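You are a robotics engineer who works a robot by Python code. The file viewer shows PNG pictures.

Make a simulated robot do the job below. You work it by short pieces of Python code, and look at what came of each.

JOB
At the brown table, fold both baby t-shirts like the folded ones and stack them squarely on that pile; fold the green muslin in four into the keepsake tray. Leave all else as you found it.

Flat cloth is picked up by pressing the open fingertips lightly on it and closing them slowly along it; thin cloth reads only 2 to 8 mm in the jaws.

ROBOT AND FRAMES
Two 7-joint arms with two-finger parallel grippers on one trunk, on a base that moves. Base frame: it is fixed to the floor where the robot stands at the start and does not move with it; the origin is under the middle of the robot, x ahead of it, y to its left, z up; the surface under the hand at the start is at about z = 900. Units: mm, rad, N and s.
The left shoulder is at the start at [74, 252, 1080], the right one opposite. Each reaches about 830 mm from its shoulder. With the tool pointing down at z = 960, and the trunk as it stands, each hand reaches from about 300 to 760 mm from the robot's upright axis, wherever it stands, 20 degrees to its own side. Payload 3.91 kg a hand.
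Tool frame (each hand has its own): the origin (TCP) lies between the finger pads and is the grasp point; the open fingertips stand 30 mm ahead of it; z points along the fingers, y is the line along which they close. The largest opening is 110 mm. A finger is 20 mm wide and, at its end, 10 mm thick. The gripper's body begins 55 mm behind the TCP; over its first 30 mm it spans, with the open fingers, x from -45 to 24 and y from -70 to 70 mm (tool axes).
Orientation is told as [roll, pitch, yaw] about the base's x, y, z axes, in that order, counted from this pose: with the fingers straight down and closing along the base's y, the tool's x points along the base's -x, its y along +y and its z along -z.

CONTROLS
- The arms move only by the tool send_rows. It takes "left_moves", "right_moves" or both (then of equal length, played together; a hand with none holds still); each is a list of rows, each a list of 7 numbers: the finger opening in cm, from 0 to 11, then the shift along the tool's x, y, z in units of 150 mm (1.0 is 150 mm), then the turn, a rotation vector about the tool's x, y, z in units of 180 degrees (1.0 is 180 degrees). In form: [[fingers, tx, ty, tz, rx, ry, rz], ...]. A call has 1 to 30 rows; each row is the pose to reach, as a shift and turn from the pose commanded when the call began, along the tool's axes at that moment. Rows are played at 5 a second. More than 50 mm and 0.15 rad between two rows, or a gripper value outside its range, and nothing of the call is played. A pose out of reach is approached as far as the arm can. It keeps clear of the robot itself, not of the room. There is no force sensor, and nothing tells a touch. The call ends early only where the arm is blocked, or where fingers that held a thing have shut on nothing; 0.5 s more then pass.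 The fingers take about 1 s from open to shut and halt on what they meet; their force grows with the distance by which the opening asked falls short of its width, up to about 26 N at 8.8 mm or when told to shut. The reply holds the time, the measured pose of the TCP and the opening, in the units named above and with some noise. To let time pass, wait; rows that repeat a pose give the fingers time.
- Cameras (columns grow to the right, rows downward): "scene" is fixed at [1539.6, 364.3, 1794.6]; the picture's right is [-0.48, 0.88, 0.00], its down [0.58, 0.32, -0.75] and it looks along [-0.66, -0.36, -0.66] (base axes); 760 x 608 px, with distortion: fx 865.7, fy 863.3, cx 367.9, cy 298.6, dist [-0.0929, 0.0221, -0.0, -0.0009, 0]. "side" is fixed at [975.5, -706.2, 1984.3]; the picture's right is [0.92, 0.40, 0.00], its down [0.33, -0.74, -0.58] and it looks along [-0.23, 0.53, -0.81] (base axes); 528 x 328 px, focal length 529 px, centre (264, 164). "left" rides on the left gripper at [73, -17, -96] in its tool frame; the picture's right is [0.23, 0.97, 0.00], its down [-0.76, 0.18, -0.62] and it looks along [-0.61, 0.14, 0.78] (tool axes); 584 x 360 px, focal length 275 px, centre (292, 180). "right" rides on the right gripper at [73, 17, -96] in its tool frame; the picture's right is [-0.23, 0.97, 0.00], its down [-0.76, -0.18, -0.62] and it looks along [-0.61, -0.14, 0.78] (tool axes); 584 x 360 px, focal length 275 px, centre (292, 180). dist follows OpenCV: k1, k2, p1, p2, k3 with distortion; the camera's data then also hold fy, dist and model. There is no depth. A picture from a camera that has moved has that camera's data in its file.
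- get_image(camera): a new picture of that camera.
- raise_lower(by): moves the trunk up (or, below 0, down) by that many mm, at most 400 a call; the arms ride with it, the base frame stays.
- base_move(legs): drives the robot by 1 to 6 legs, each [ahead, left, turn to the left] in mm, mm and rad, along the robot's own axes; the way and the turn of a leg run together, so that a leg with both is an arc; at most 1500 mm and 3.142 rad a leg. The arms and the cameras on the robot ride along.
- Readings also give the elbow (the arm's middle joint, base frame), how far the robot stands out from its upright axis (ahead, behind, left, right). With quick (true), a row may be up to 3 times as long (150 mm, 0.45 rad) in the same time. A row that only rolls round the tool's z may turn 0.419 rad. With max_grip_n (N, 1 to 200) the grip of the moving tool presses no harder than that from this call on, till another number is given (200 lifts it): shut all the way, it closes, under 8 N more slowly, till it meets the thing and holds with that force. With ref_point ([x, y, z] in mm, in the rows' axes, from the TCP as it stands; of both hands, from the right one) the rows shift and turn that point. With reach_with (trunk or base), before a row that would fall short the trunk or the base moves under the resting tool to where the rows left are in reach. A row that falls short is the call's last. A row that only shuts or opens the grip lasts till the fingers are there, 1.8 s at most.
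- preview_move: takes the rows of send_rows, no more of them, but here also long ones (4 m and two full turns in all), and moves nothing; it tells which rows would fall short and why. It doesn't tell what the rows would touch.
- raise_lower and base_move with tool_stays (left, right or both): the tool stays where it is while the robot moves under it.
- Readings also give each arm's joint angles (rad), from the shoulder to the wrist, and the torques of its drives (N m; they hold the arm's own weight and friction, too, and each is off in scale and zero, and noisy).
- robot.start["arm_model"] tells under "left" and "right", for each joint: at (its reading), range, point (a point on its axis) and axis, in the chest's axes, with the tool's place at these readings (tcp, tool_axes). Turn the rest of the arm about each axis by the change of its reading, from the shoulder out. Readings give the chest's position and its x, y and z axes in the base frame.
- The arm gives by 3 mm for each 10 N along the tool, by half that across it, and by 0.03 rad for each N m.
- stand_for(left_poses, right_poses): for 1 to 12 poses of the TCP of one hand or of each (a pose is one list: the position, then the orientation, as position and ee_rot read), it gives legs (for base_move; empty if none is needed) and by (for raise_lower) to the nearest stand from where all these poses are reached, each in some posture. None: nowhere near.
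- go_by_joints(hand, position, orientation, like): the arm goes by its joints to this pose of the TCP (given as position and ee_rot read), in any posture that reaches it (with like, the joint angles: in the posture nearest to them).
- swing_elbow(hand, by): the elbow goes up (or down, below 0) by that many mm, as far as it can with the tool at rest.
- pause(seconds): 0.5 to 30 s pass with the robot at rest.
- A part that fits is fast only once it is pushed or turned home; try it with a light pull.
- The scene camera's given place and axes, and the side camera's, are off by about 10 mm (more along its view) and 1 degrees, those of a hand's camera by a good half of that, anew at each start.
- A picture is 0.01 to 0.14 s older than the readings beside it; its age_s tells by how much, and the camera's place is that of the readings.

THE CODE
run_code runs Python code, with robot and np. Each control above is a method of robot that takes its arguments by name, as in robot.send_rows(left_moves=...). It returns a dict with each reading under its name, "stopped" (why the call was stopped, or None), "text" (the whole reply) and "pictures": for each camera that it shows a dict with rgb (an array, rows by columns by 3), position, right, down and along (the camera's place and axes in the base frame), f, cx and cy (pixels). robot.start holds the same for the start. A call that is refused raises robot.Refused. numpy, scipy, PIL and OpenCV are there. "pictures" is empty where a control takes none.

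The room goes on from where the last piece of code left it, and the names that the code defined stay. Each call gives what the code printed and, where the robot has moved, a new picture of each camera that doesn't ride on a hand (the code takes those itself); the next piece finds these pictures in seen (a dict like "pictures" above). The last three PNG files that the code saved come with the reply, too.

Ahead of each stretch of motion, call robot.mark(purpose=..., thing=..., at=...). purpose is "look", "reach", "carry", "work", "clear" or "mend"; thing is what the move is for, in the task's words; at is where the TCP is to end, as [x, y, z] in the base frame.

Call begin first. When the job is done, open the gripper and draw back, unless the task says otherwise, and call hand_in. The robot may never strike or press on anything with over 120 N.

Request:
begin()

```text
The code runs in /workdir/runs/start0.
t: 0.0
left_position: [472.0, 172.9, 1136.0]
left_ee_rot: [-0.007, -0.003, 0.004]
left_gripper_width: 110.0
left_joint angles: [2.705, 0.632, -1.625, 1.676, -1.056, 1.801, -2.046]
left_joint torques: [17.12, -2.73, 7.81, -2.77, -0.15, 0.19, 0.03]
left_elbow: [312.1, 424.0, 1239.0]
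right_position: [399.3, -166.3, 1143.8]
right_ee_rot: [0.005, 0.002, 0.002]
right_gripper_width: 110.0
right_joint angles: [2.717, 0.698, -1.499, 1.902, -0.963, 1.827, -1.838]
right_joint torques: [12.76, -1.57, 7.46, -3.6, 0.16, 0.03, 0.07]
right_elbow: [299.1, -443.1, 1238.0]
trunk travel left (down, up): [-344.0, 170.0]
robot x, y, heading: [0.0, 0.2, -0.002]
stands out: [520.0, 310.0, 490.0, 510.0]
chest position: [57.2, 0.1, 1090.8]
chest axes: [[0.8562, 0.0, -0.5166], [0.0, 1.0, 0.0], [0.5166, 0.0, 0.8562]]
at 0 s; pictures: scene, side
```

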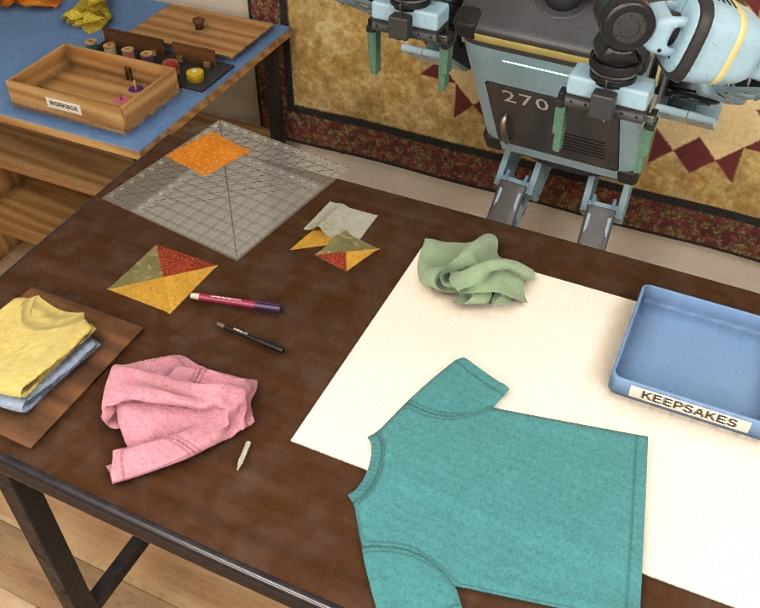

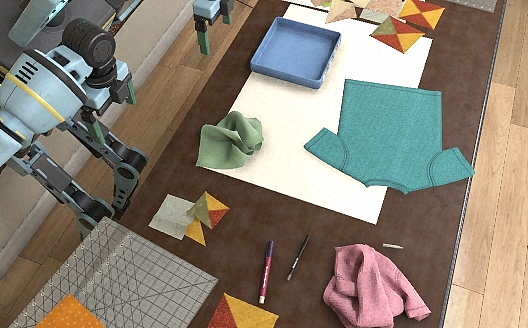

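```python
import numpy as np, cv2, json
from PIL import Image
st=robot.start
print(st.keys())
for k,v in st.items():
    if k not in('pictures','text'): print(k, v)
for c,p in st['pictures'].items():
    print(c,{k:(v if k!='rgb' else v.shape) for k,v in p.items()})
def save(p,name,s=2):
    im=Image.fromarray(p['rgb'] if isinstance(p,dict) else p)
    im=im.resize((int(im.width*s),int(im.height*s)),Image.LANCZOS); im.save(name)
r=robot.get_image(camera='left'); L0=r['pictures']['left']; print({k:v for k,v in L0.items() if k!='rgb'})
r=robot.get_image(camera='right'); R0=r['pictures']['right']; print({k:v for k,v in R0.items() if k!='rgb'})
S0=st['pictures']['scene']; D0=st['pictures']['side']
save(L0,'l.png');save(R0,'r.png');save(S0,'s.png')
```

```text
dict_keys(['stopped', 'text', 't', 'left_position', 'left_ee_rot', 'left_gripper_width', 'left_joint angles', 'left_joint torques', 'left_elbow', 'right_position', 'right_ee_rot', 'right_gripper_width', 'right_joint angles', 'right_joint torques', 'right_elbow', 'trunk travel left (down, up)', 'robot x, y, heading', 'stands out', 'chest position', 'chest axes', 'pictures', 'arm_model'])
stopped None
t 0.0
left_position [472.0, 172.9, 1136.0]
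left_ee_rot [-0.007, -0.003, 0.004]
left_gripper_width 110.0
left_joint angles [2.705, 0.632, -1.625, 1.676, -1.056, 1.801, -2.046]
left_joint torques [17.12, -2.73, 7.81, -2.77, -0.15, 0.19, 0.03]
left_elbow [312.1, 424.0, 1239.0]
right_position [399.3, -166.3, 1143.8]
right_ee_rot [0.005, 0.002, 0.002]
right_gripper_width 110.0
right_joint angles [2.717, 0.698, -1.499, 1.902, -0.963, 1.827, -1.838]
right_joint torques [12.76, -1.57, 7.46, -3.6, 0.16, 0.03, 0.07]
right_elbow [299.1, -443.1, 1238.0]
trunk travel left (down, up) [-344.0, 170.0]
robot x, y, heading [0.0, 0.2, -0.002]
stands out [520.0, 310.0, 490.0, 510.0]
chest position [57.2, 0.1, 1090.8]
chest axes [[0.8562, 0.0, -0.5166], [0.0, 1.0, 0.0], [0.5166, 0.0, 0.8562]]
arm_model {'left': {'at': [2.70613, 0.63198, -1.62455, 1.67534, -1.05592, 1.8017, -2.045], 'range': [[-1.15192, 2.96706], [-0.40143, 2.56563], [-2.56563, 2.56563], [0.03491, 2.51327], [-2.86234, 2.86234], [-2.00713, 2.00713], [-3.00197, 3.00197]], 'point': [[20.0, 182.0, 0.0], [20.0, 252.0, 0.0], [54.0, 311.0, 73.0], [142.2, 424.4, 258.8], [178.9, 354.7, 324.8], [233.3, 174.5, 415.3], [261.8, 174.1, 368.3]], 'axis': [[0.0, -1.0, 0.0], [-0.9066, 0.0, 0.4219], [-0.3404, -0.5908, -0.7315], [0.892, 0.0433, -0.45], [-0.2604, 0.8629, -0.4331], [0.7608, 0.4596, 0.4582], [-0.519, 0.0071, 0.8547]], 'slides': [False, False, False, False, False, False, False], 'tcp': [331.9, 173.1, 252.9], 'tool_axes': [[-0.8548, -0.0034, -0.519], [0.0008, 1.0, -0.0078], [0.519, -0.0071, -0.8547]]}, 'right': {'at': [2.718, 0.69743, -1.49941, 1.90293, -0.9636, 1.82719, -1.83836], 'range': [[-1.15192, 2.96706], [-0.40143, 2.56563], [-2.56563, 2.56563], [0.03491, 2.51327], [-2.86234, 2.86234], [-2.00713, 2.00713], [-3.00197, 3.00197]], 'point': [[20.0, -182.0, 0.0], [20.0, -252.0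, 0.0], [51.5, -316.1, 69.8], [130.8, -442.8, 251.0], [150.0, -361.9, 311.4], [167.7, -167.2, 384.9], [196.1, -166.9, 337.8]], 'axis': [[0.0, -1.0, 0.0], [0.9116, 0.0, -0.411], [0.3151, -0.6422, 0.6988], [-0.9281, -0.0547, 0.3682], [0.0847, 0.9322, 0.3519], [-0.8273, 0.2626, -0.4966], [0.5157, 0.0045, -0.8567]], 'slides': [False, False, False, False, False, False, False], 'tcp': [265.7, -166.3, 222.1], 'tool_axes': [[-0.8567, -0.0018, -0.5158], [-0.0038, 1.0, 0.0029], [0.5157, 0.0045, -0.8567]]}}
scene {'position': array([1539.6,  364.3, 1794.6]), 'right': array([-0.4765,  0.8792,  0.    ]), 'down': array([ 0.5838,  0.3164, -0.7477]), 'along': array([-0.6574, -0.3563, -0.664 ]), 'f': 865.7, 'cx': 367.9, 'cy': 298.6, 'fy': 863.3, 'dist': array([-0.0929,  0.0221, -0.    , -0.0009,  0.    ]), 'model': 'radial', 'age_s': 0.126, 'rgb': (608, 760, 3)}
right {'position': array([ 325.9, -150. , 1239.2]), 'right': array([0.2253, 0.9743, 0.0036]), 'down': array([ 0.7624, -0.1786,  0.622 ]), 'along': array([ 0.6067, -0.1373, -0.783 ]), 'f': 274.9, 'cx': 292.0, 'cy': 180.0, 'age_s': 0.128, 'rgb': (360, 584, 3)}
left {'position': array([ 398.7,  156.5, 1231.3]), 'right': array([-0.2307,  0.973 , -0.0085]), 'down': array([0.7588, 0.1854, 0.6243]), 'along': array([ 0.609 ,  0.1376, -0.7811]), 'f': 274.9, 'cx': 292.0, 'cy': 180.0, 'age_s': 0.134, 'rgb': (360, 584, 3)}
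side {'position': array([ 975.5, -706.2, 1984.3]), 'right': array([0.9164, 0.4002, 0.    ]), 'down': array([ 0.325 , -0.7442, -0.5836]), 'along': array([-0.2336,  0.5348, -0.812 ]), 'f': 528.6, 'cx': 264.0, 'cy': 164.0, 'age_s': 0.117, 'rgb': (328, 528, 3)}
{'position': array([ 398.7,  156.5, 1231.3]), 'right': array([-0.2307,  0.973 , -0.0085]), 'down': array([0.7588, 0.1854, 0.6243]), 'along': array([ 0.609 ,  0.1376, -0.7811]), 'f': 274.9, 'cx': 292.0, 'cy': 180.0, 'age_s': 0.134}
{'position': array([ 325.9, -150. , 1239.2]), 'right': array([0.2253, 0.9743, 0.0036]), 'down': array([ 0.7624, -0.1786,  0.622 ]), 'along': array([ 0.6067, -0.1373, -0.783 ]), 'f': 274.9, 'cx': 292.0, 'cy': 180.0, 'age_s': 0.128}
at 0 s; pictures: l.png, r.png, s.png
```

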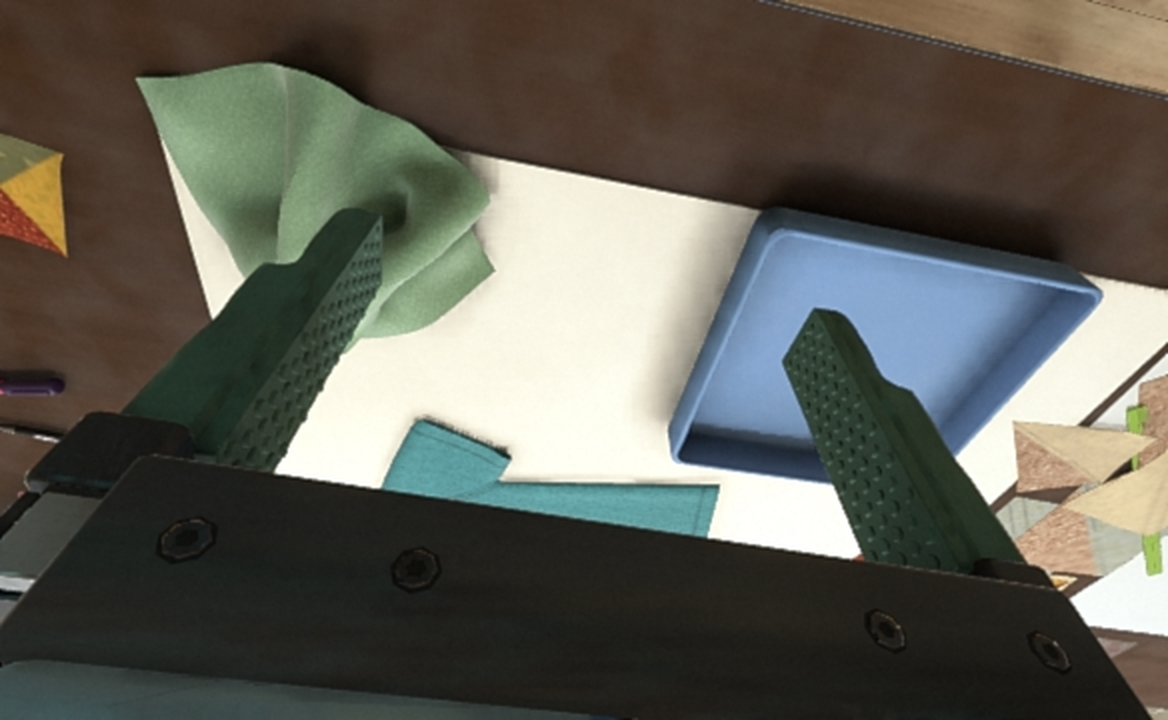

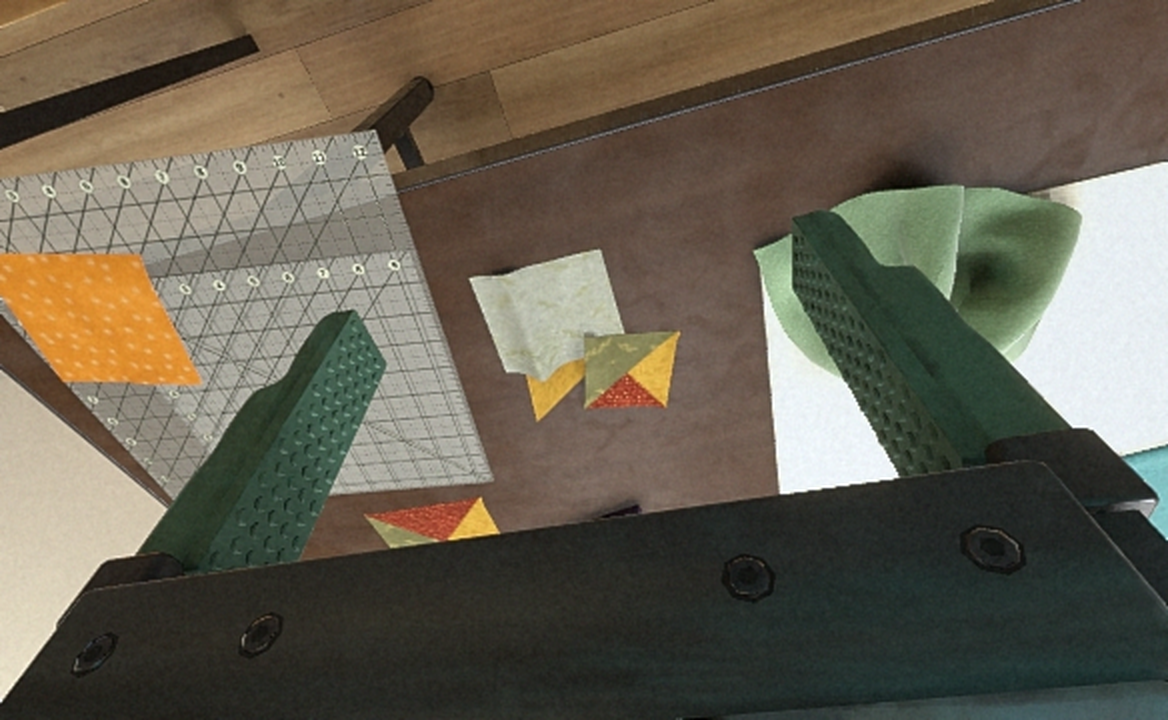

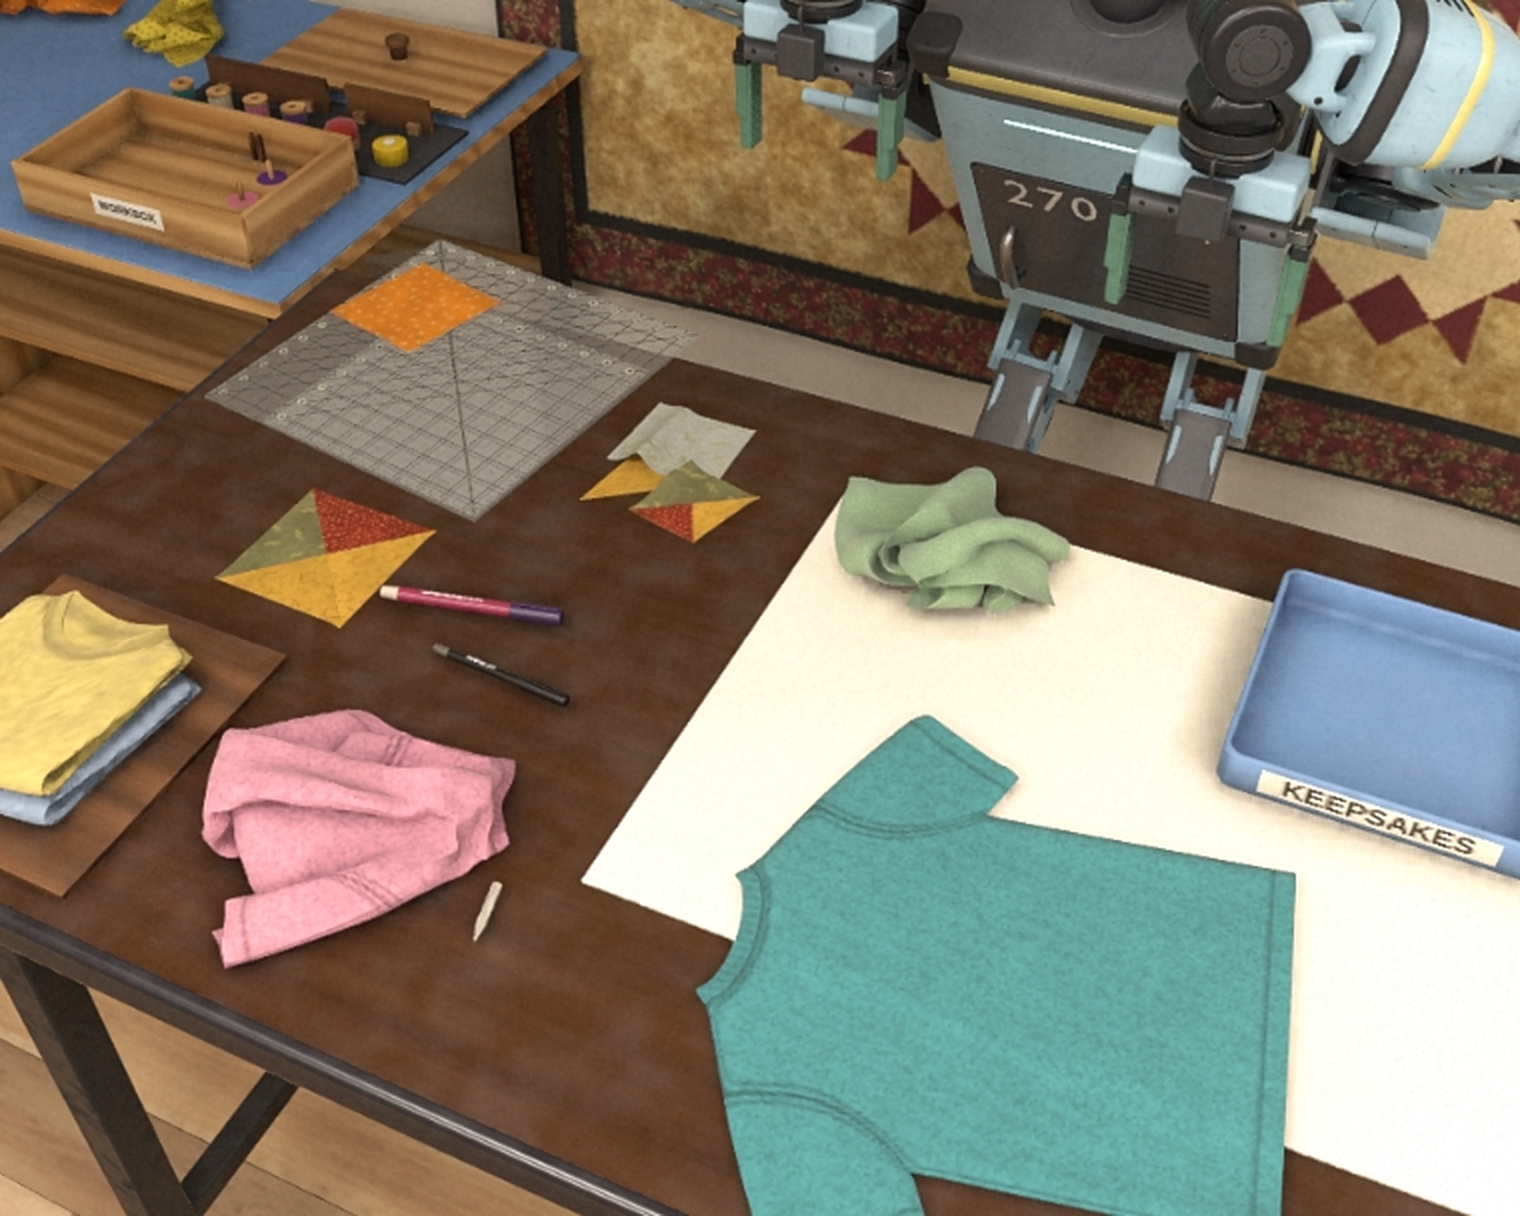

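```python
def proj(p,P):
    P=np.asarray(P,float); d=P-np.array(p['position'])
    x=d@np.array(p['right']); y=d@np.array(p['down']); z=d@np.array(p['along'])
    z=np.where(z>1e-3,z,np.nan)
    a=x/z;b=y/z
    if 'dist' in p:
        k1,k2,p1,p2,k3=p['dist']; r2=a*a+b*b
        s=1+k1*r2+k2*r2**2+k3*r2**3
        a,b=a*s+2*p1*a*b+p2*(r2+2*a*a), b*s+p1*(r2+2*b*b)+2*p2*a*b
    return np.stack([p['cx']+p['f']*a, p['cy']+p.get('fy',p['f'])*b],-1)
def ray(p,uv):
    u,v=uv
    a=(u-p['cx'])/p['f']; b=(v-p['cy'])/p.get('fy',p['f'])
    if 'dist' in p:
        q=cv2.undistortPoints(np.array([[[a,b]]],float),np.eye(3),np.array(p['dist'],float))[0,0]; a,b=q
    d=a*np.array(p['right'])+b*np.array(p['down'])+np.array(p['along'])
    return np.array(p['position'],float),d/np.linalg.norm(d)
def hit(p,uv,z=900):
    o,d=ray(p,uv); return o+d*(z-o[2])/d[2]
def tri(*obs):
    A=np.zeros((3,3));b=np.zeros(3);rs=[]
    for p,uv in obs:
        o,d=ray(p,uv); M=np.eye(3)-np.outer(d,d); A+=M;b+=M@o; rs.append((o,M))
    X=np.linalg.solve(A,b)
    return X.round(1),[round(float(np.linalg.norm(M@(X-o))),1) for o,M in rs]
def ortho(p,x0,x1,y0,y1,z=900,s=1.0,grid=50,name=None):
    # image: up = +x, left = +y
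    H=int((x1-x0)*s);W=int((y1-y0)*s)
    xs=x1-(np.arange(H)+.5)/s; ys=y1-(np.arange(W)+.5)/s
    X,Y=np.meshgrid(xs,ys,indexing='ij')
    uv=proj(p,np.stack([X,Y,np.full_like(X,z)],-1)); uv=np.nan_to_num(uv,nan=-99).astype(np.float32)
    im=cv2.remap(p['rgb'],uv[...,0]-0.5+0.5,uv[...,1],cv2.INTER_CUBIC)
    if grid:
        ov=im.copy()
        for x in range(int(np.ceil(x0/grid))*grid,int(x1)+1,grid):
            r=int((x1-x)*s); cv2.line(ov,(0,r),(W,r),(0,255,255),1)
        for y in range(int(np.ceil(y0/grid))*grid,int(y1)+1,grid):
            c=int((y1-y)*s); cv2.line(ov,(c,0),(c,H),(0,255,255),1)
        im=cv2.addWeighted(ov,.3,im,.7,0)
        for x in range(int(np.ceil(x0/grid))*grid,int(x1)+1,grid):
            r=int((x1-x)*s); cv2.putText(im,str(x),(2,r-2),0,.42,(255,255,0),1,cv2.LINE_AA)
        for y in range(int(np.ceil(y0/grid))*grid,int(y1)+1,grid):
            c=int((y1-y)*s); cv2.putText(im,str(y),(c+1,12),0,.42,(255,255,0),1,cv2.LINE_AA)
    if name: Image.fromarray(im).save(name)
    return im
ortho(S0,200,1200,-800,700,name='a.png');ortho(D0,200,1200,-800,700,name='b.png')
save(D0,'c.png',3)
```

```text
at 0 s; pictures: a.png, b.png, c.png
```

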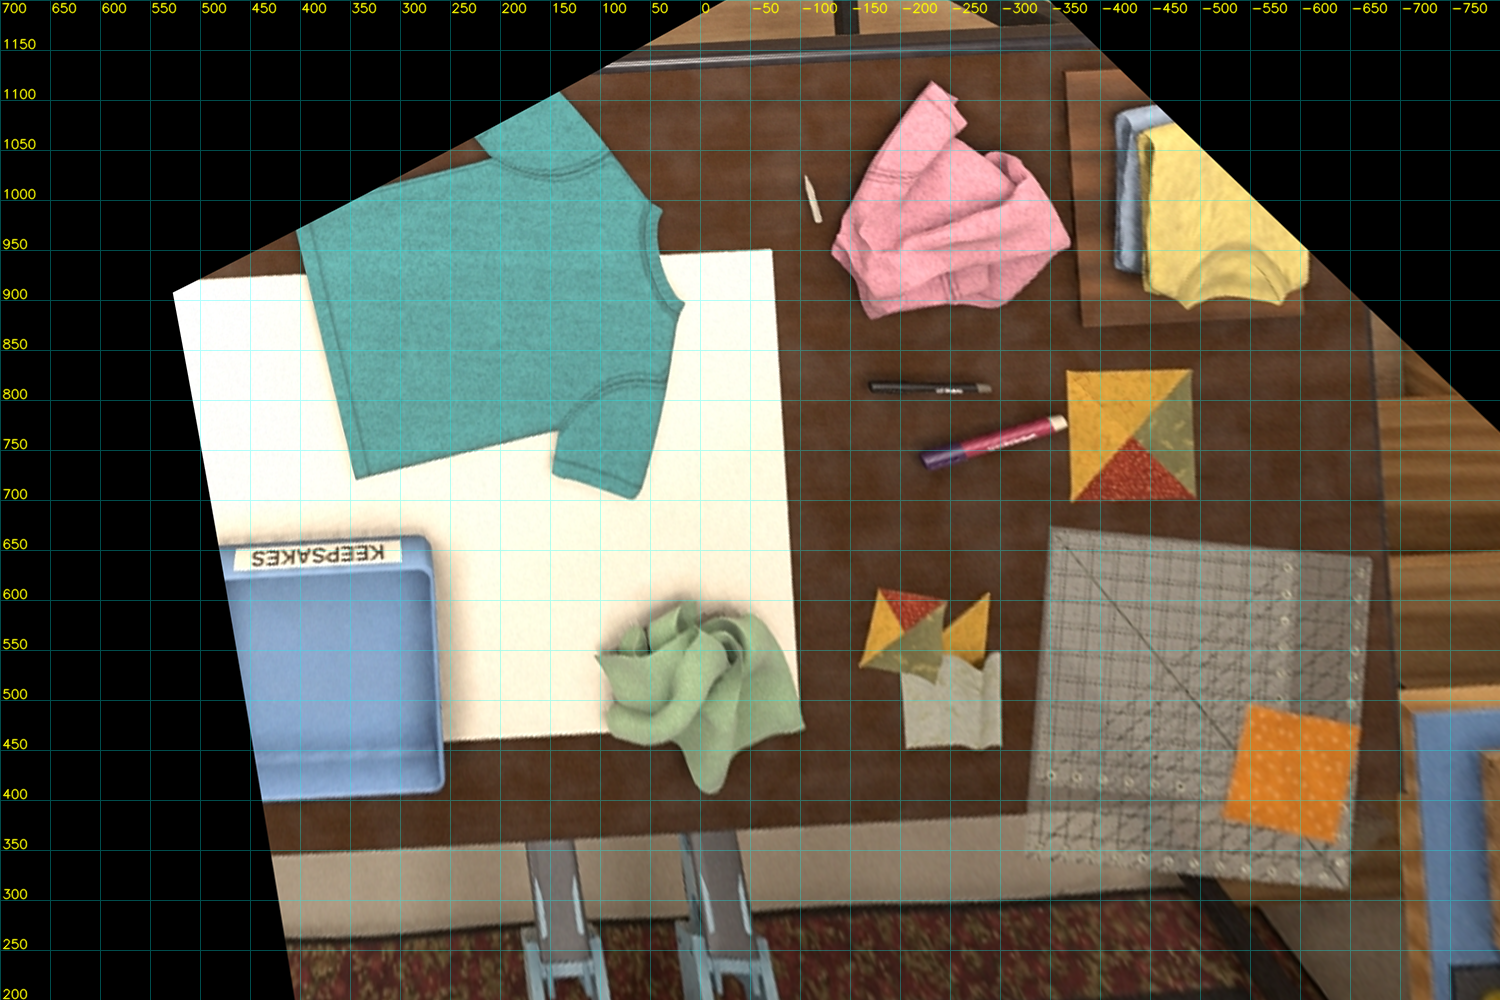

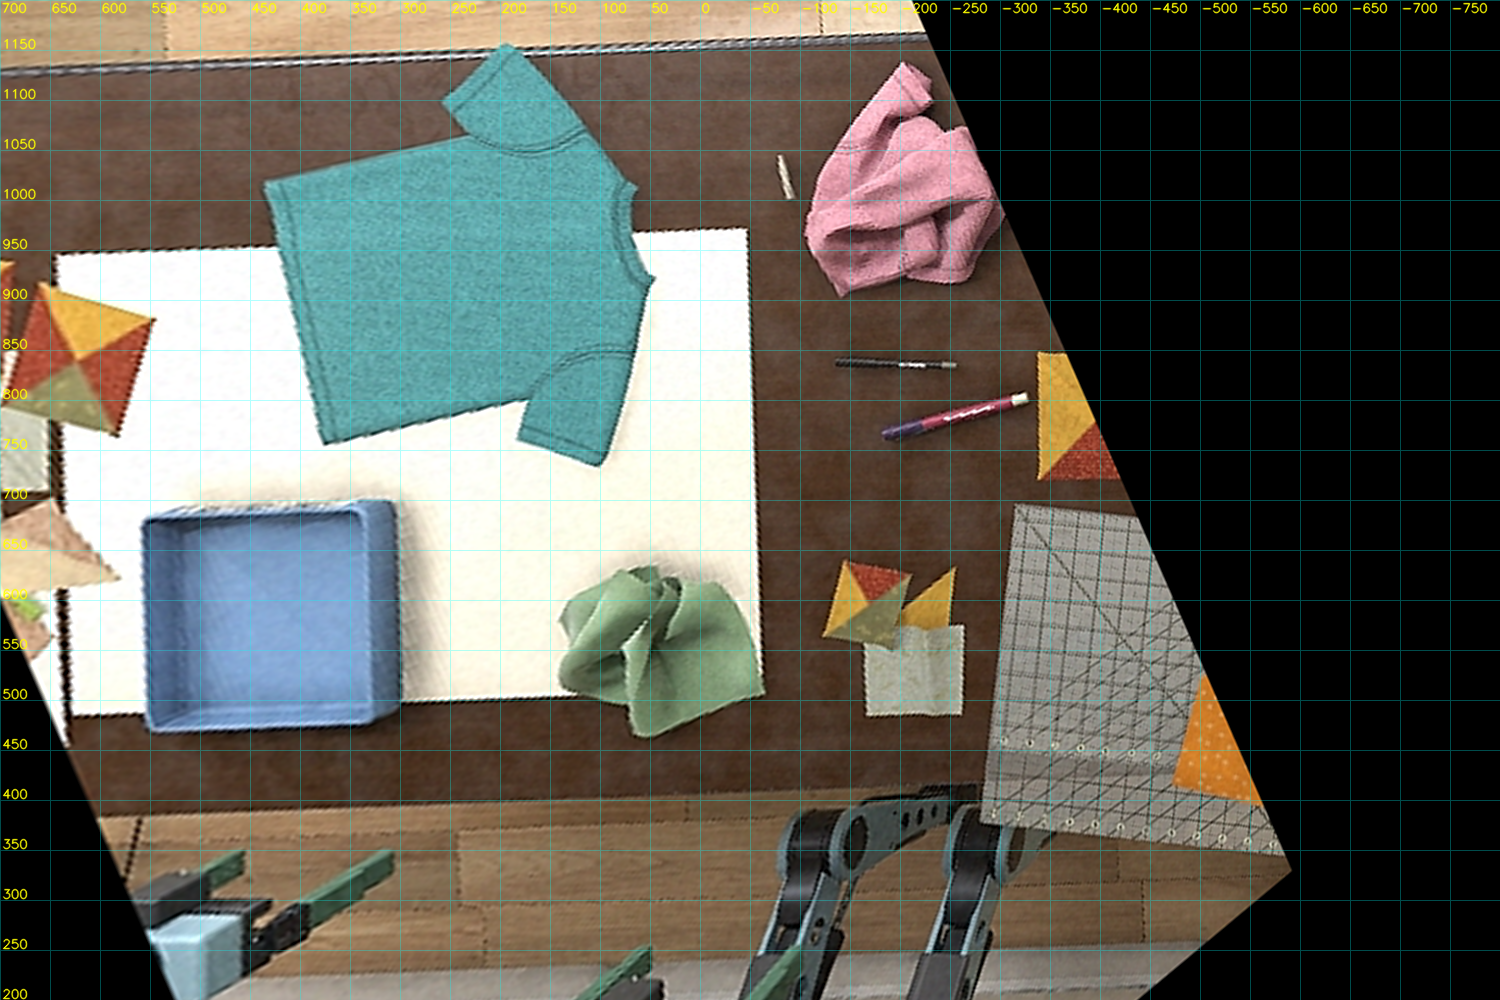

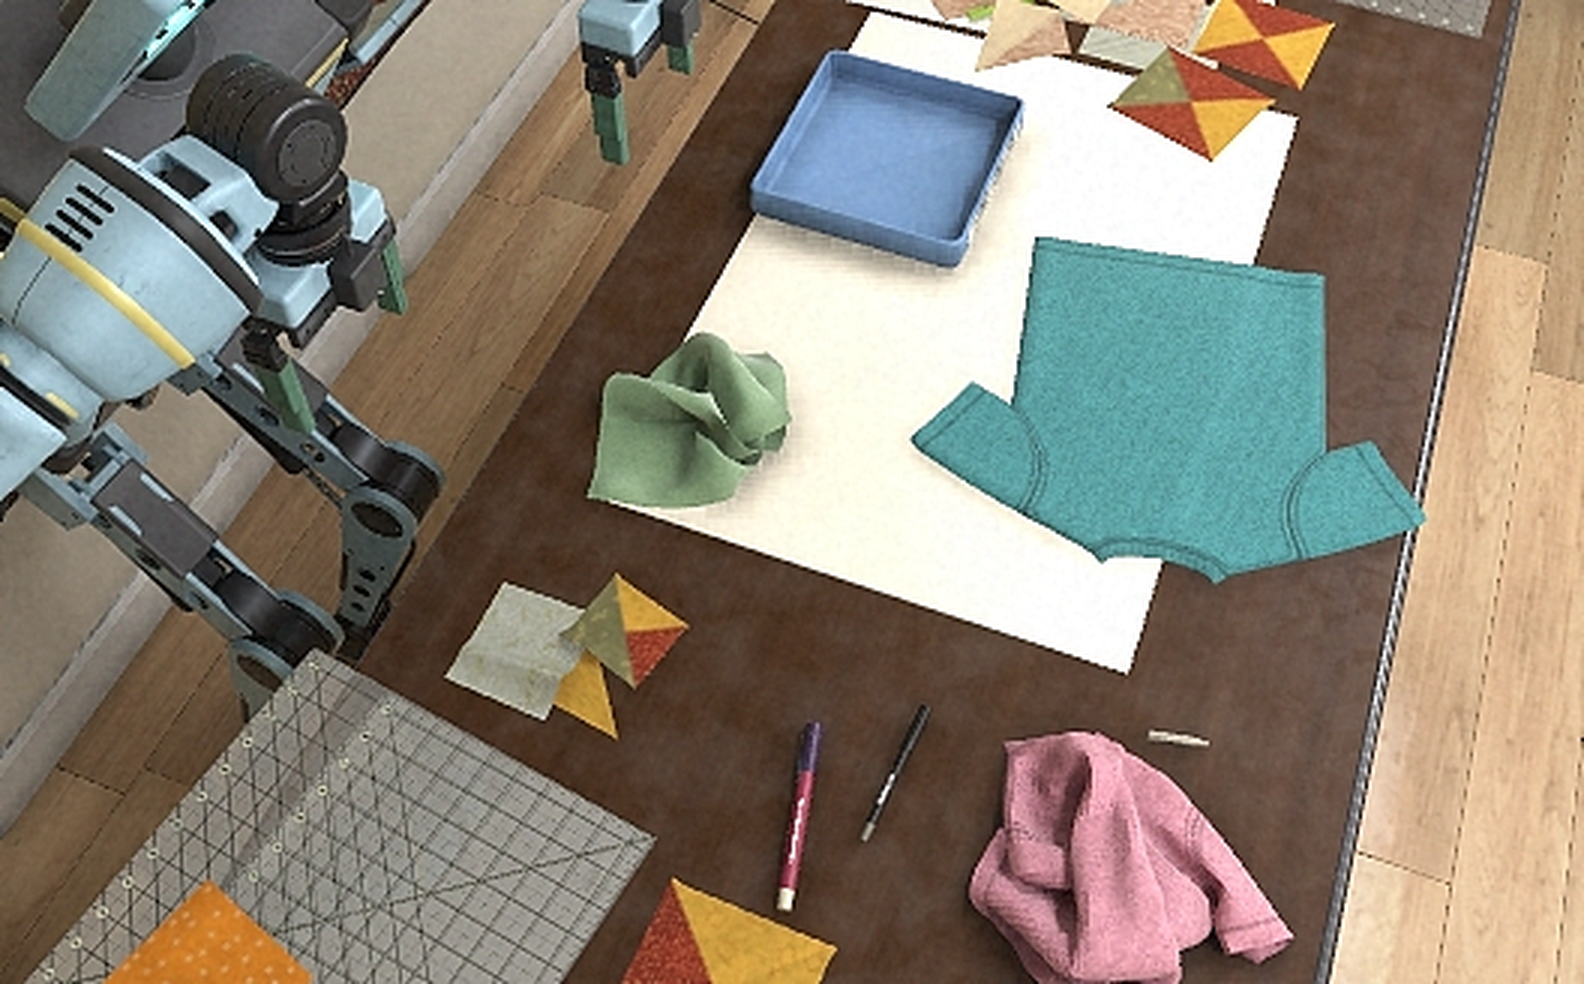

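```python
def crop(p,u0,v0,u1,v1,s=4,name=None,marks=None,step=20):
    rgb=p['rgb'] if isinstance(p,dict) else p
    im=np.array(Image.fromarray(rgb[v0:v1,u0:u1]).resize((int((u1-u0)*s),int((v1-v0)*s)),Image.BICUBIC))
    if step:
        for u in range(int(np.ceil(u0/step))*step,u1,step):
            c=int((u-u0+.5)*s); cv2.line(im,(c,0),(c,6),(255,255,0),1); cv2.putText(im,str(u),(c-10,18),0,.38,(255,255,0),1,cv2.LINE_AA)
        for v in range(int(np.ceil(v0/step))*step,v1,step):
            c=int((v-v0+.5)*s); cv2.line(im,(0,c),(6,c),(255,255,0),1); cv2.putText(im,str(v),(8,c+4),0,.38,(255,255,0),1,cv2.LINE_AA)
    if marks is not None:
        for m in marks:
            if np.all(np.isfinite(m)): cv2.circle(im,(int((m[0]-u0+.5)*s),int((m[1]-v0+.5)*s)),3,(255,0,0),1,cv2.LINE_AA)
    if name: Image.fromarray(im).save(name)
    return im
for P in [[900,200,930],[1000,200,930],[1100,200,930],[1000,-510,960]]:
    h='left_poses' if P[1]>0 else 'right_poses'
    for pitch in (0,-0.5,-0.9):
        try:
            r=robot.stand_for(**{h:[P+[0,pitch,0]]}); print(P,pitch,r['text'] if isinstance(r,dict) else r)
        except Exception as e: print(P,e)
crop(S0,0,270,200,460,6,'a.png')
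crop(S0,340,0,700,200,4,'b.png')
crop(D0,40,0,260,240,5,'c.png')
```

```text
[900, 200, 930] 0 legs: [[225.0, 0.0, 0.0], [0.0, 0.0, -0.524]]
by: 0.0
[900, 200, 930] -0.5 legs: [[225.0, 0.0, 0.0]]
by: 0.0
[900, 200, 930] -0.9 legs: [[150.0, -75.0, 0.0]]
by: -100.0
[1000, 200, 930] 0 legs: [[225.0, 75.0, 0.0], [0.0, 0.0, -1.047]]
by: 100.0
[1000, 200, 930] -0.5 legs: [[225.0, 0.0, 0.0], [0.0, 0.0, -0.524]]
by: 0.0
[1000, 200, 930] -0.9 legs: [[300.0, 0.0, 0.0]]
by: 0.0
[1100, 200, 930] 0 legs: [[1200.0, 0.0, 0.0]]
by: -300.0
[1100, 200, 930] -0.5 legs: [[225.0, 75.0, 0.0], [0.0, 0.0, -1.047]]
by: 100.0
[1100, 200, 930] -0.9 legs: [[225.0, 0.0, 0.0], [0.0, 0.0, -0.524]]
by: 0.0
[1000, -510, 960] 0 legs: [[1200.0, -150.0, 0.0]]
by: -300.0
[1000, -510, 960] -0.5 legs: [[225.0, -150.0, 0.0], [0.0, 0.0, 0.524]]
by: 0.0
[1000, -510, 960] -0.9 legs: [[300.0, -75.0, 0.0]]
by: 0.0
at 0 s; pictures: scene, side, a.png, b.png, c.png
```

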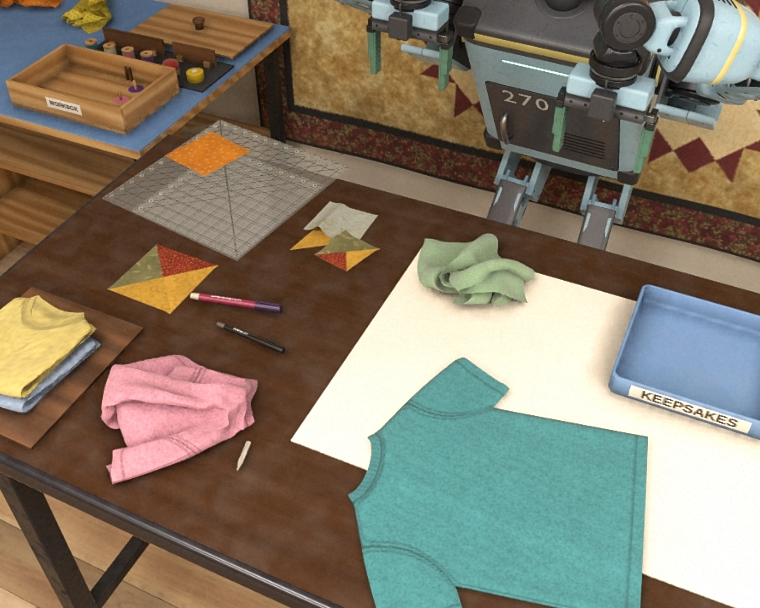

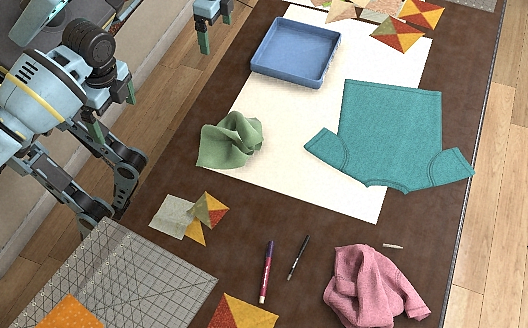

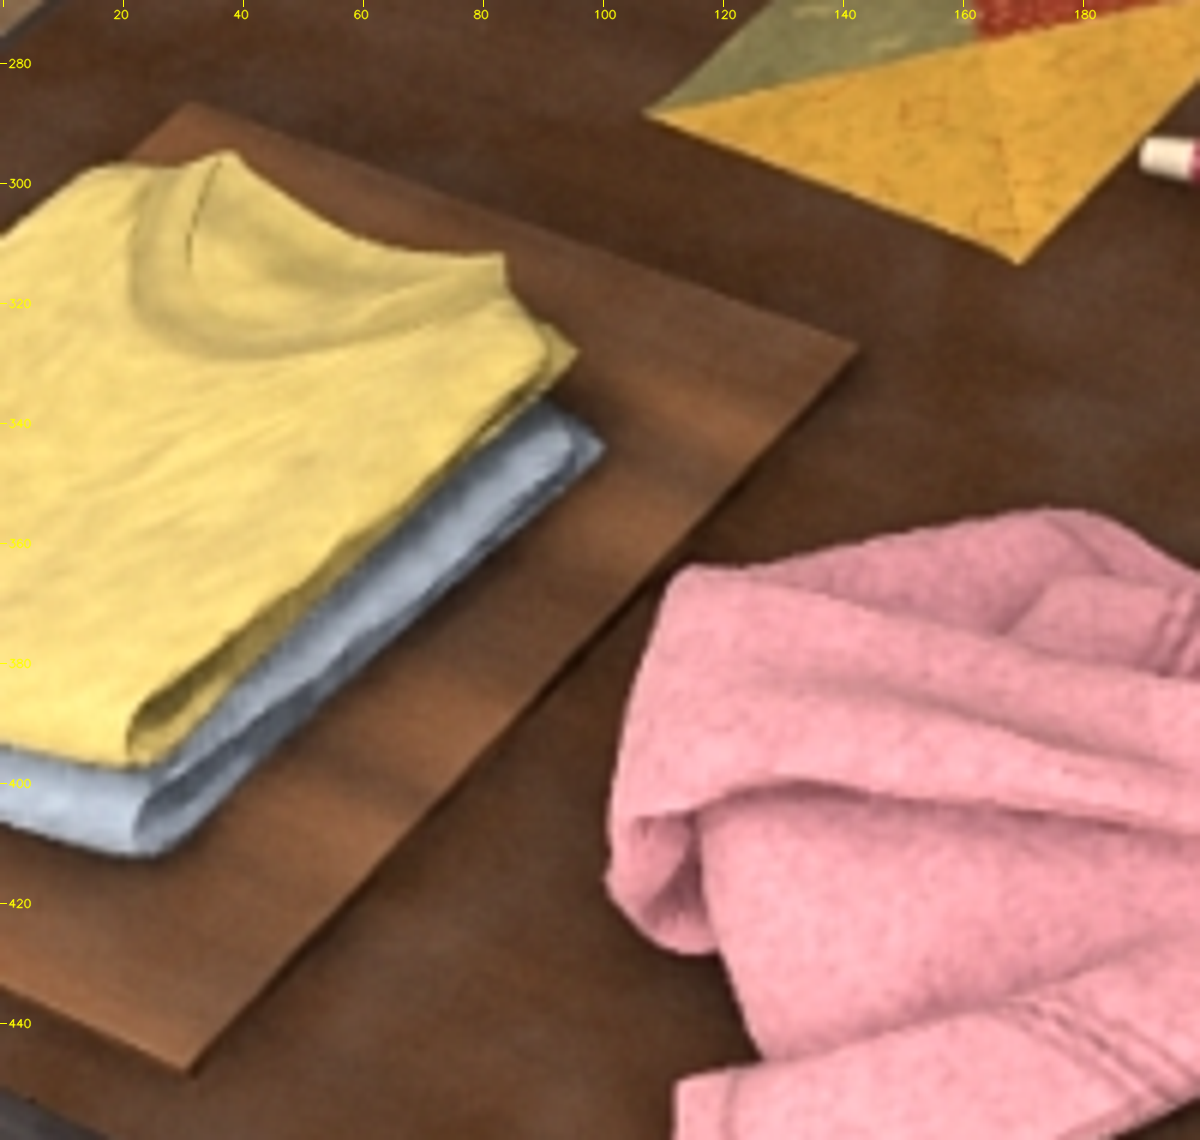

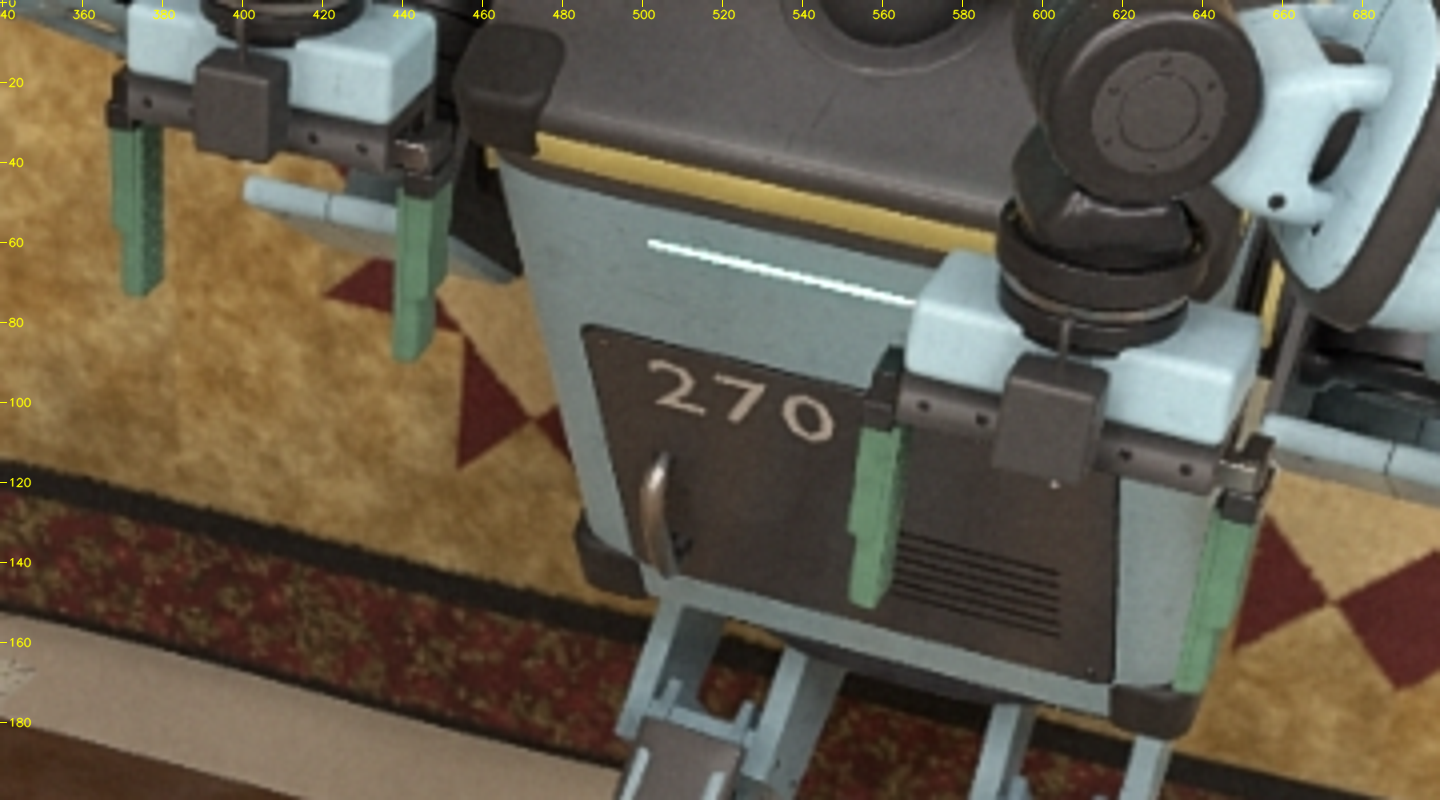

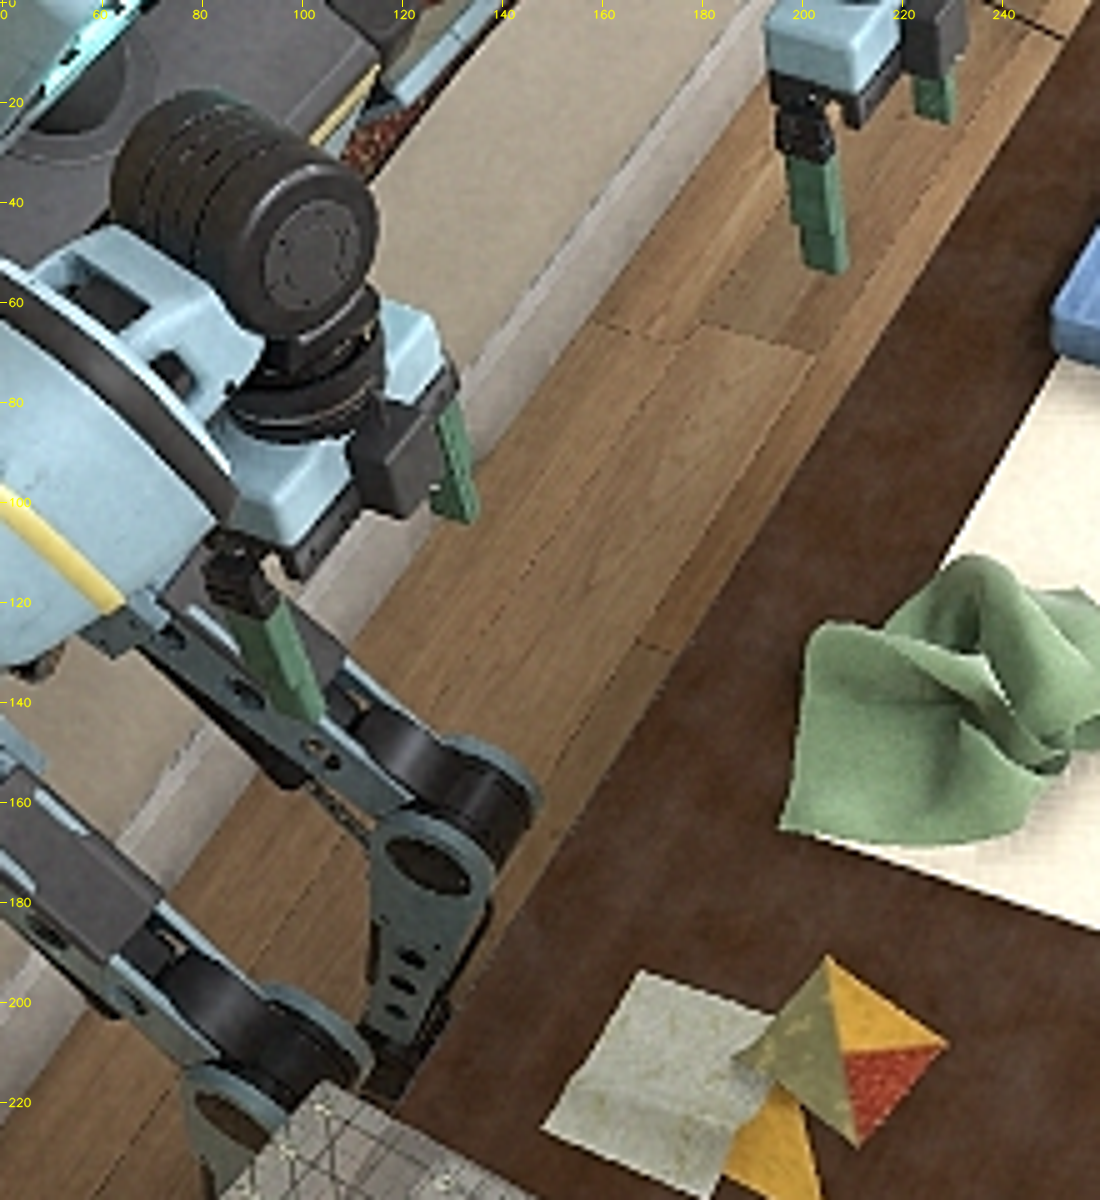

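```python
from scipy.spatial.transform import Rotation as Rot, Slerp
from scipy.optimize import least_squares
R_DOWN=np.diag([-1.,1.,-1.])
def RM(rpy): return Rot.from_euler('xyz',rpy).as_matrix()@R_DOWN
def RPY(R): return Rot.from_matrix(R@R_DOWN.T).as_euler('xyz')
def row(p0,R0,p,R,g):
    t=R0.T@(np.array(p)-np.array(p0))/150; rv=Rot.from_matrix(R0.T@R).as_rotvec()/np.pi
    return [float(g)/10]+[float(x) for x in t]+[float(x) for x in rv]
p0=np.array(st['left_position']);R0_=RM(st['left_ee_rot'])
for P,pit in [([700,252,930],0),([740,252,930],0),([800,252,930],0),([850,252,930],0),([800,252,930],-0.6),([870,252,930],-0.6)]:
    r=robot.preview_move(left_moves=[row(p0,R0_,P,RM([0,pit,0]),110)])
    print(P,pit,r['text'])
```

```text
[700, 252, 930] 0 every row is in reach
[740, 252, 930] 0 left hand would fall short: row 1 (row 1: joint 7 at its end (1 is at the shoulder); short by 32.0 mm and 0.0 rad; no clear posture reaches the last pose from here; it does with the base 100.0 mm ahead and 0.0 to the left; it does with the tool turned by [0.0, -0.524, 0.0] rad about the base axes; with reach_with the robot looks for a place from which the rows are in reach)
[800, 252, 930] 0 left hand would fall short: row 1 (row 1: joint 7 at its end (1 is at the shoulder); short by 107.0 mm and 0.0 rad; no clear posture reaches the last pose from here; it does with the base 200.0 mm ahead and 0.0 to the left; with reach_with the robot looks for a place from which the rows are in reach)
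[850, 252, 930] 0 left hand would fall short: row 1 (row 1: joint 7 at its end (1 is at the shoulder); short by 166.0 mm and 0.0 rad; no clear posture reaches the last pose from here; it does with the base 200.0 mm ahead and 0.0 to the left; with reach_with the robot looks for a place from which the rows are in reach)
[800, 252, 930] -0.6 every row is in reach
[870, 252, 930] -0.6 left hand would fall short: row 1 (row 1: joint 7 at its end (1 is at the shoulder); short by 70.0 mm and 0.087 rad; no clear posture reaches the last pose from here; it does with the base 100.0 mm ahead and 0.0 to the left; with reach_with the robot looks for a place from which the rows are in reach)
at 0 s; pictures: scene, side
```

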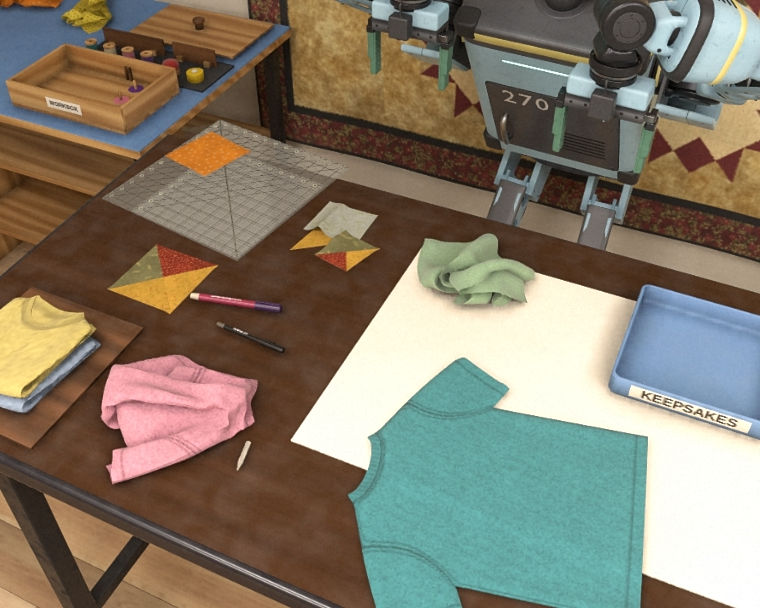

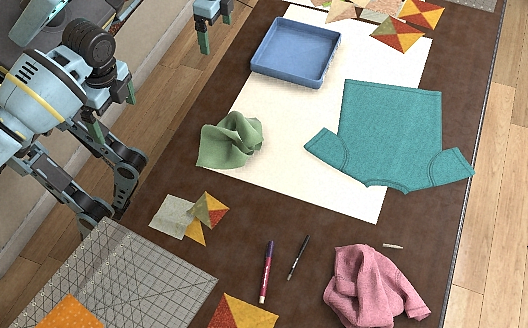

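```python
import copy
def corr(p,c):
    # c: 3 shift (cam axes, mm) + 3 rot (cam axes)
    q=dict(p); A=np.stack([p['right'],p['down'],p['along']],1)
    U,_,Vt=np.linalg.svd(A);A=U@Vt
    q['position']=np.array(p['position'])+A@c[:3]; B=A@Rot.from_rotvec(c[3:]).as_matrix()
    q['right'],q['down'],q['along']=B.T; return q
# observations: (cam name, raw picture dict, point id, uv)
OBS=[]
def ob(pid,**k):
    for c,uv in k.items():
        nm,p={'s':('scene',S0),'d':('side',D0),'l':('left',L0),'r':('right',R0)}[c]
        OBS.append((nm,p,pid,np.array(uv,float)-0.5))
ob('A',s=(291.2,440.5),d=(376.7,224.5))
ob('C',s=(647.7,436.5),d=(345.2,79.2),l=(359.5,243))
ob('D',s=(462.5,357.3),d=(303.7,146.3),l=(209,209.3))
ob('E',s=(509,388.5),d=(324.3,127.3),l=(255.7,228.5))
ob('F',s=(380.3,248.7),d=(205.5,190.8),r=(340.3,165.5),l=(31.5,77))
ob('G',s=(346.5,271.3),d=(229.6,208.8),r=(333.2,203.7),l=(33.5,128.3))
ob('H',s=(237,260.7),d=(218.8,278.3),r=(246.7,241.3))
ob('I',d=(105,216),r=(188,65))
ob('J',s=(218.2,265.5),d=(224.6,292.6),r=(240.7,249))
ob('K',s=(169.7,313.8),d=(279,316))
ob('L1',s=(377.7,215.3),d=(168.3,194),r=(300.2,124.8))
ob('L2',s=(330,201.8),d=(148,225.6),r=(234.8,139))
ob('M',s=(250,151.3),d=(69.7,293.2),r=(70.5,127.5))
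ob('N',s=(290,249.8),d=(205.3,246.8),r=(268.8,211.2))
ob('O',s=(368,437.5),d=(367,187.3))
ob('P',s=(348,496),d=(406.3,194.3))
ob('Q',s=(423.5,238.5),d=(195.8,165.8),l=(68,38.5),r=(377,125))
KN=[]  # known 3D points (cam,pic,X,uv)
def tips(pos,rot,w):
    R=RM(rot); return [np.array(pos)+R@np.array([0,s*(w/2+5),30]) for s in (-1,1)]
tr=tips(st['right_position'],st['right_ee_rot'],110); tl=tips(st['left_position'],st['left_ee_rot'],110)
for X,us,ud in [(tr[0],(374.7,71.5),(101.3,141.8)),(tr[1],(441.7,87.7),(131.3,102.3)),(tl[0],(556,149.2),(204.8,52.3)),(tl[1],(636.8,171),(226.3,22.3))]:
    KN.append(('scene',S0,X,np.array(us)));KN.append(('side',D0,X,np.array(ud)))
CN=['scene','side','left','right']
CAL={c:np.zeros(6) for c in CN}
FREEZ=set(['Q'])
def solveBA(verbose=True):
    ids=sorted(set(o[2] for o in OBS))
    x0=np.concatenate([CAL[c] for c in CN]+[[900.]]+[hit([o for o in OBS if o[2]==i][0][1],[o for o in OBS if o[2]==i][0][3]) for i in ids])
    def res(x,parts=False):
        C={c:x[6*i:6*i+6] for i,c in enumerate(CN)}; z0=x[24]; P=x[25:].reshape(-1,3)
        r=[];
        for c,p,i,uv in OBS: r+=list((proj(corr(p,C[c]),P[ids.index(i)])-uv)/(0.7 if c in('scene','side') else 1.2))
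        n1=len(r)
        for c,p,X,uv in KN: r+=list((proj(corr(p,C[c]),X)-uv)/(2.5 if c=='scene' else 1.8))
        n2=len(r)
        for c in CN:
            k=1 if c in('scene','side') else .55
            r+=list(C[c]/(k*np.array([7,7,12,.012,.012,.012])))
        for j,i in enumerate(ids):
            if i not in FREEZ: r.append((P[j,2]-z0-1.5)/2)
        r.append((z0-900)/6)
        if parts: return np.array(r[:n1]).reshape(-1,2),np.array(r[n1:n2]).reshape(-1,2)
        return np.array(r)
    s=least_squares(res,x0,x_scale='jac',loss='soft_l1',f_scale=2)
    for i,c in enumerate(CN): CAL[c]=s.x[6*i:6*i+6]
    PT={i:s.x[25:].reshape(-1,3)[j] for j,i in enumerate(ids)}
    if verbose:
        for c in CN: print(c,CAL[c].round(3))
        print('z0',s.x[24]); a,b=res(s.x,True); print('res',np.abs(a).max(1).round(1),b.round(1).tolist())
        print({k:v.round(0).tolist() for k,v in PT.items()})
    return PT
PT=solveBA()
def cal(name,p): return corr(p,CAL[name])
S=cal('scene',S0);D=cal('side',D0)
a=ortho(S,350,1200,-700,650);b=ortho(D,350,1200,-700,650)
Image.fromarray(np.where((a.sum(2,keepdims=True)>130)&(b.sum(2,keepdims=True)>130),a//2+b//2,np.maximum(a,b))).save('a.png')
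```

```text
scene [-4.2000e-02  3.8060e+00 -1.7026e+01 -1.8000e-02  4.0000e-03  2.1000e-02]
side [ 3.771e+00  2.497e+00 -1.480e-01 -5.000e-03  1.000e-03 -0.000e+00]
left [-2.761e+00 -1.748e+00 -1.502e+00  4.000e-03 -5.000e-03 -2.000e-03]
right [ 2.21e+00 -4.97e-01 -7.48e-01  3.00e-03 -0.00e+00 -2.00e-03]
z0 901.2311102647011
res [0.2 0.3 0.1 0.3 0.3 0.3 0.6 0.4 0.6 0.6 0.3 0.5 0.3 0.4 0.1 0.2 0.6 0.1
 0.3 0.5 1.1 0.5 0.2 0.1 0.2 0.4 0.3 0.1 0.1 0.3 0.3 0.5 0.7 0.3 0.4 1.1
 0.2 0.7 0.6 1.  0.3 0.3 0.7 0.1 0.1 1.  0.5 0.2 0.6] [[-0.1, 0.7], [-0.8, 0.5], [-0.3, 0.4], [-0.4, 0.4], [0.4, -0.3], [0.8, -0.3], [0.2, -0.5], [0.9, -0.3]]
{'A': [980.0, -54.0, 903.0], 'C': [764.0, 362.0, 903.0], 'D': [743.0, 88.0, 905.0], 'E': [769.0, 169.0, 905.0], 'F': [574.0, -130.0, 902.0], 'G': [649.0, -151.0, 902.0], 'H': [706.0, -322.0, 904.0], 'I': [390.0, -287.0, 902.0], 'J': [729.0, -343.0, 902.0], 'K': [856.0, -344.0, 902.0], 'L1': [495.0, -174.0, 902.0], 'L2': [495.0, -268.0, 901.0], 'M': [428.0, -479.0, 904.0], 'N': [642.0, -262.0, 901.0], 'O': [930.0, 34.0, 903.0], 'P': [1022.0, 54.0, 903.0], 'Q': [518.0, -75.0, 903.0]}
at 0 s; pictures: a.png
```

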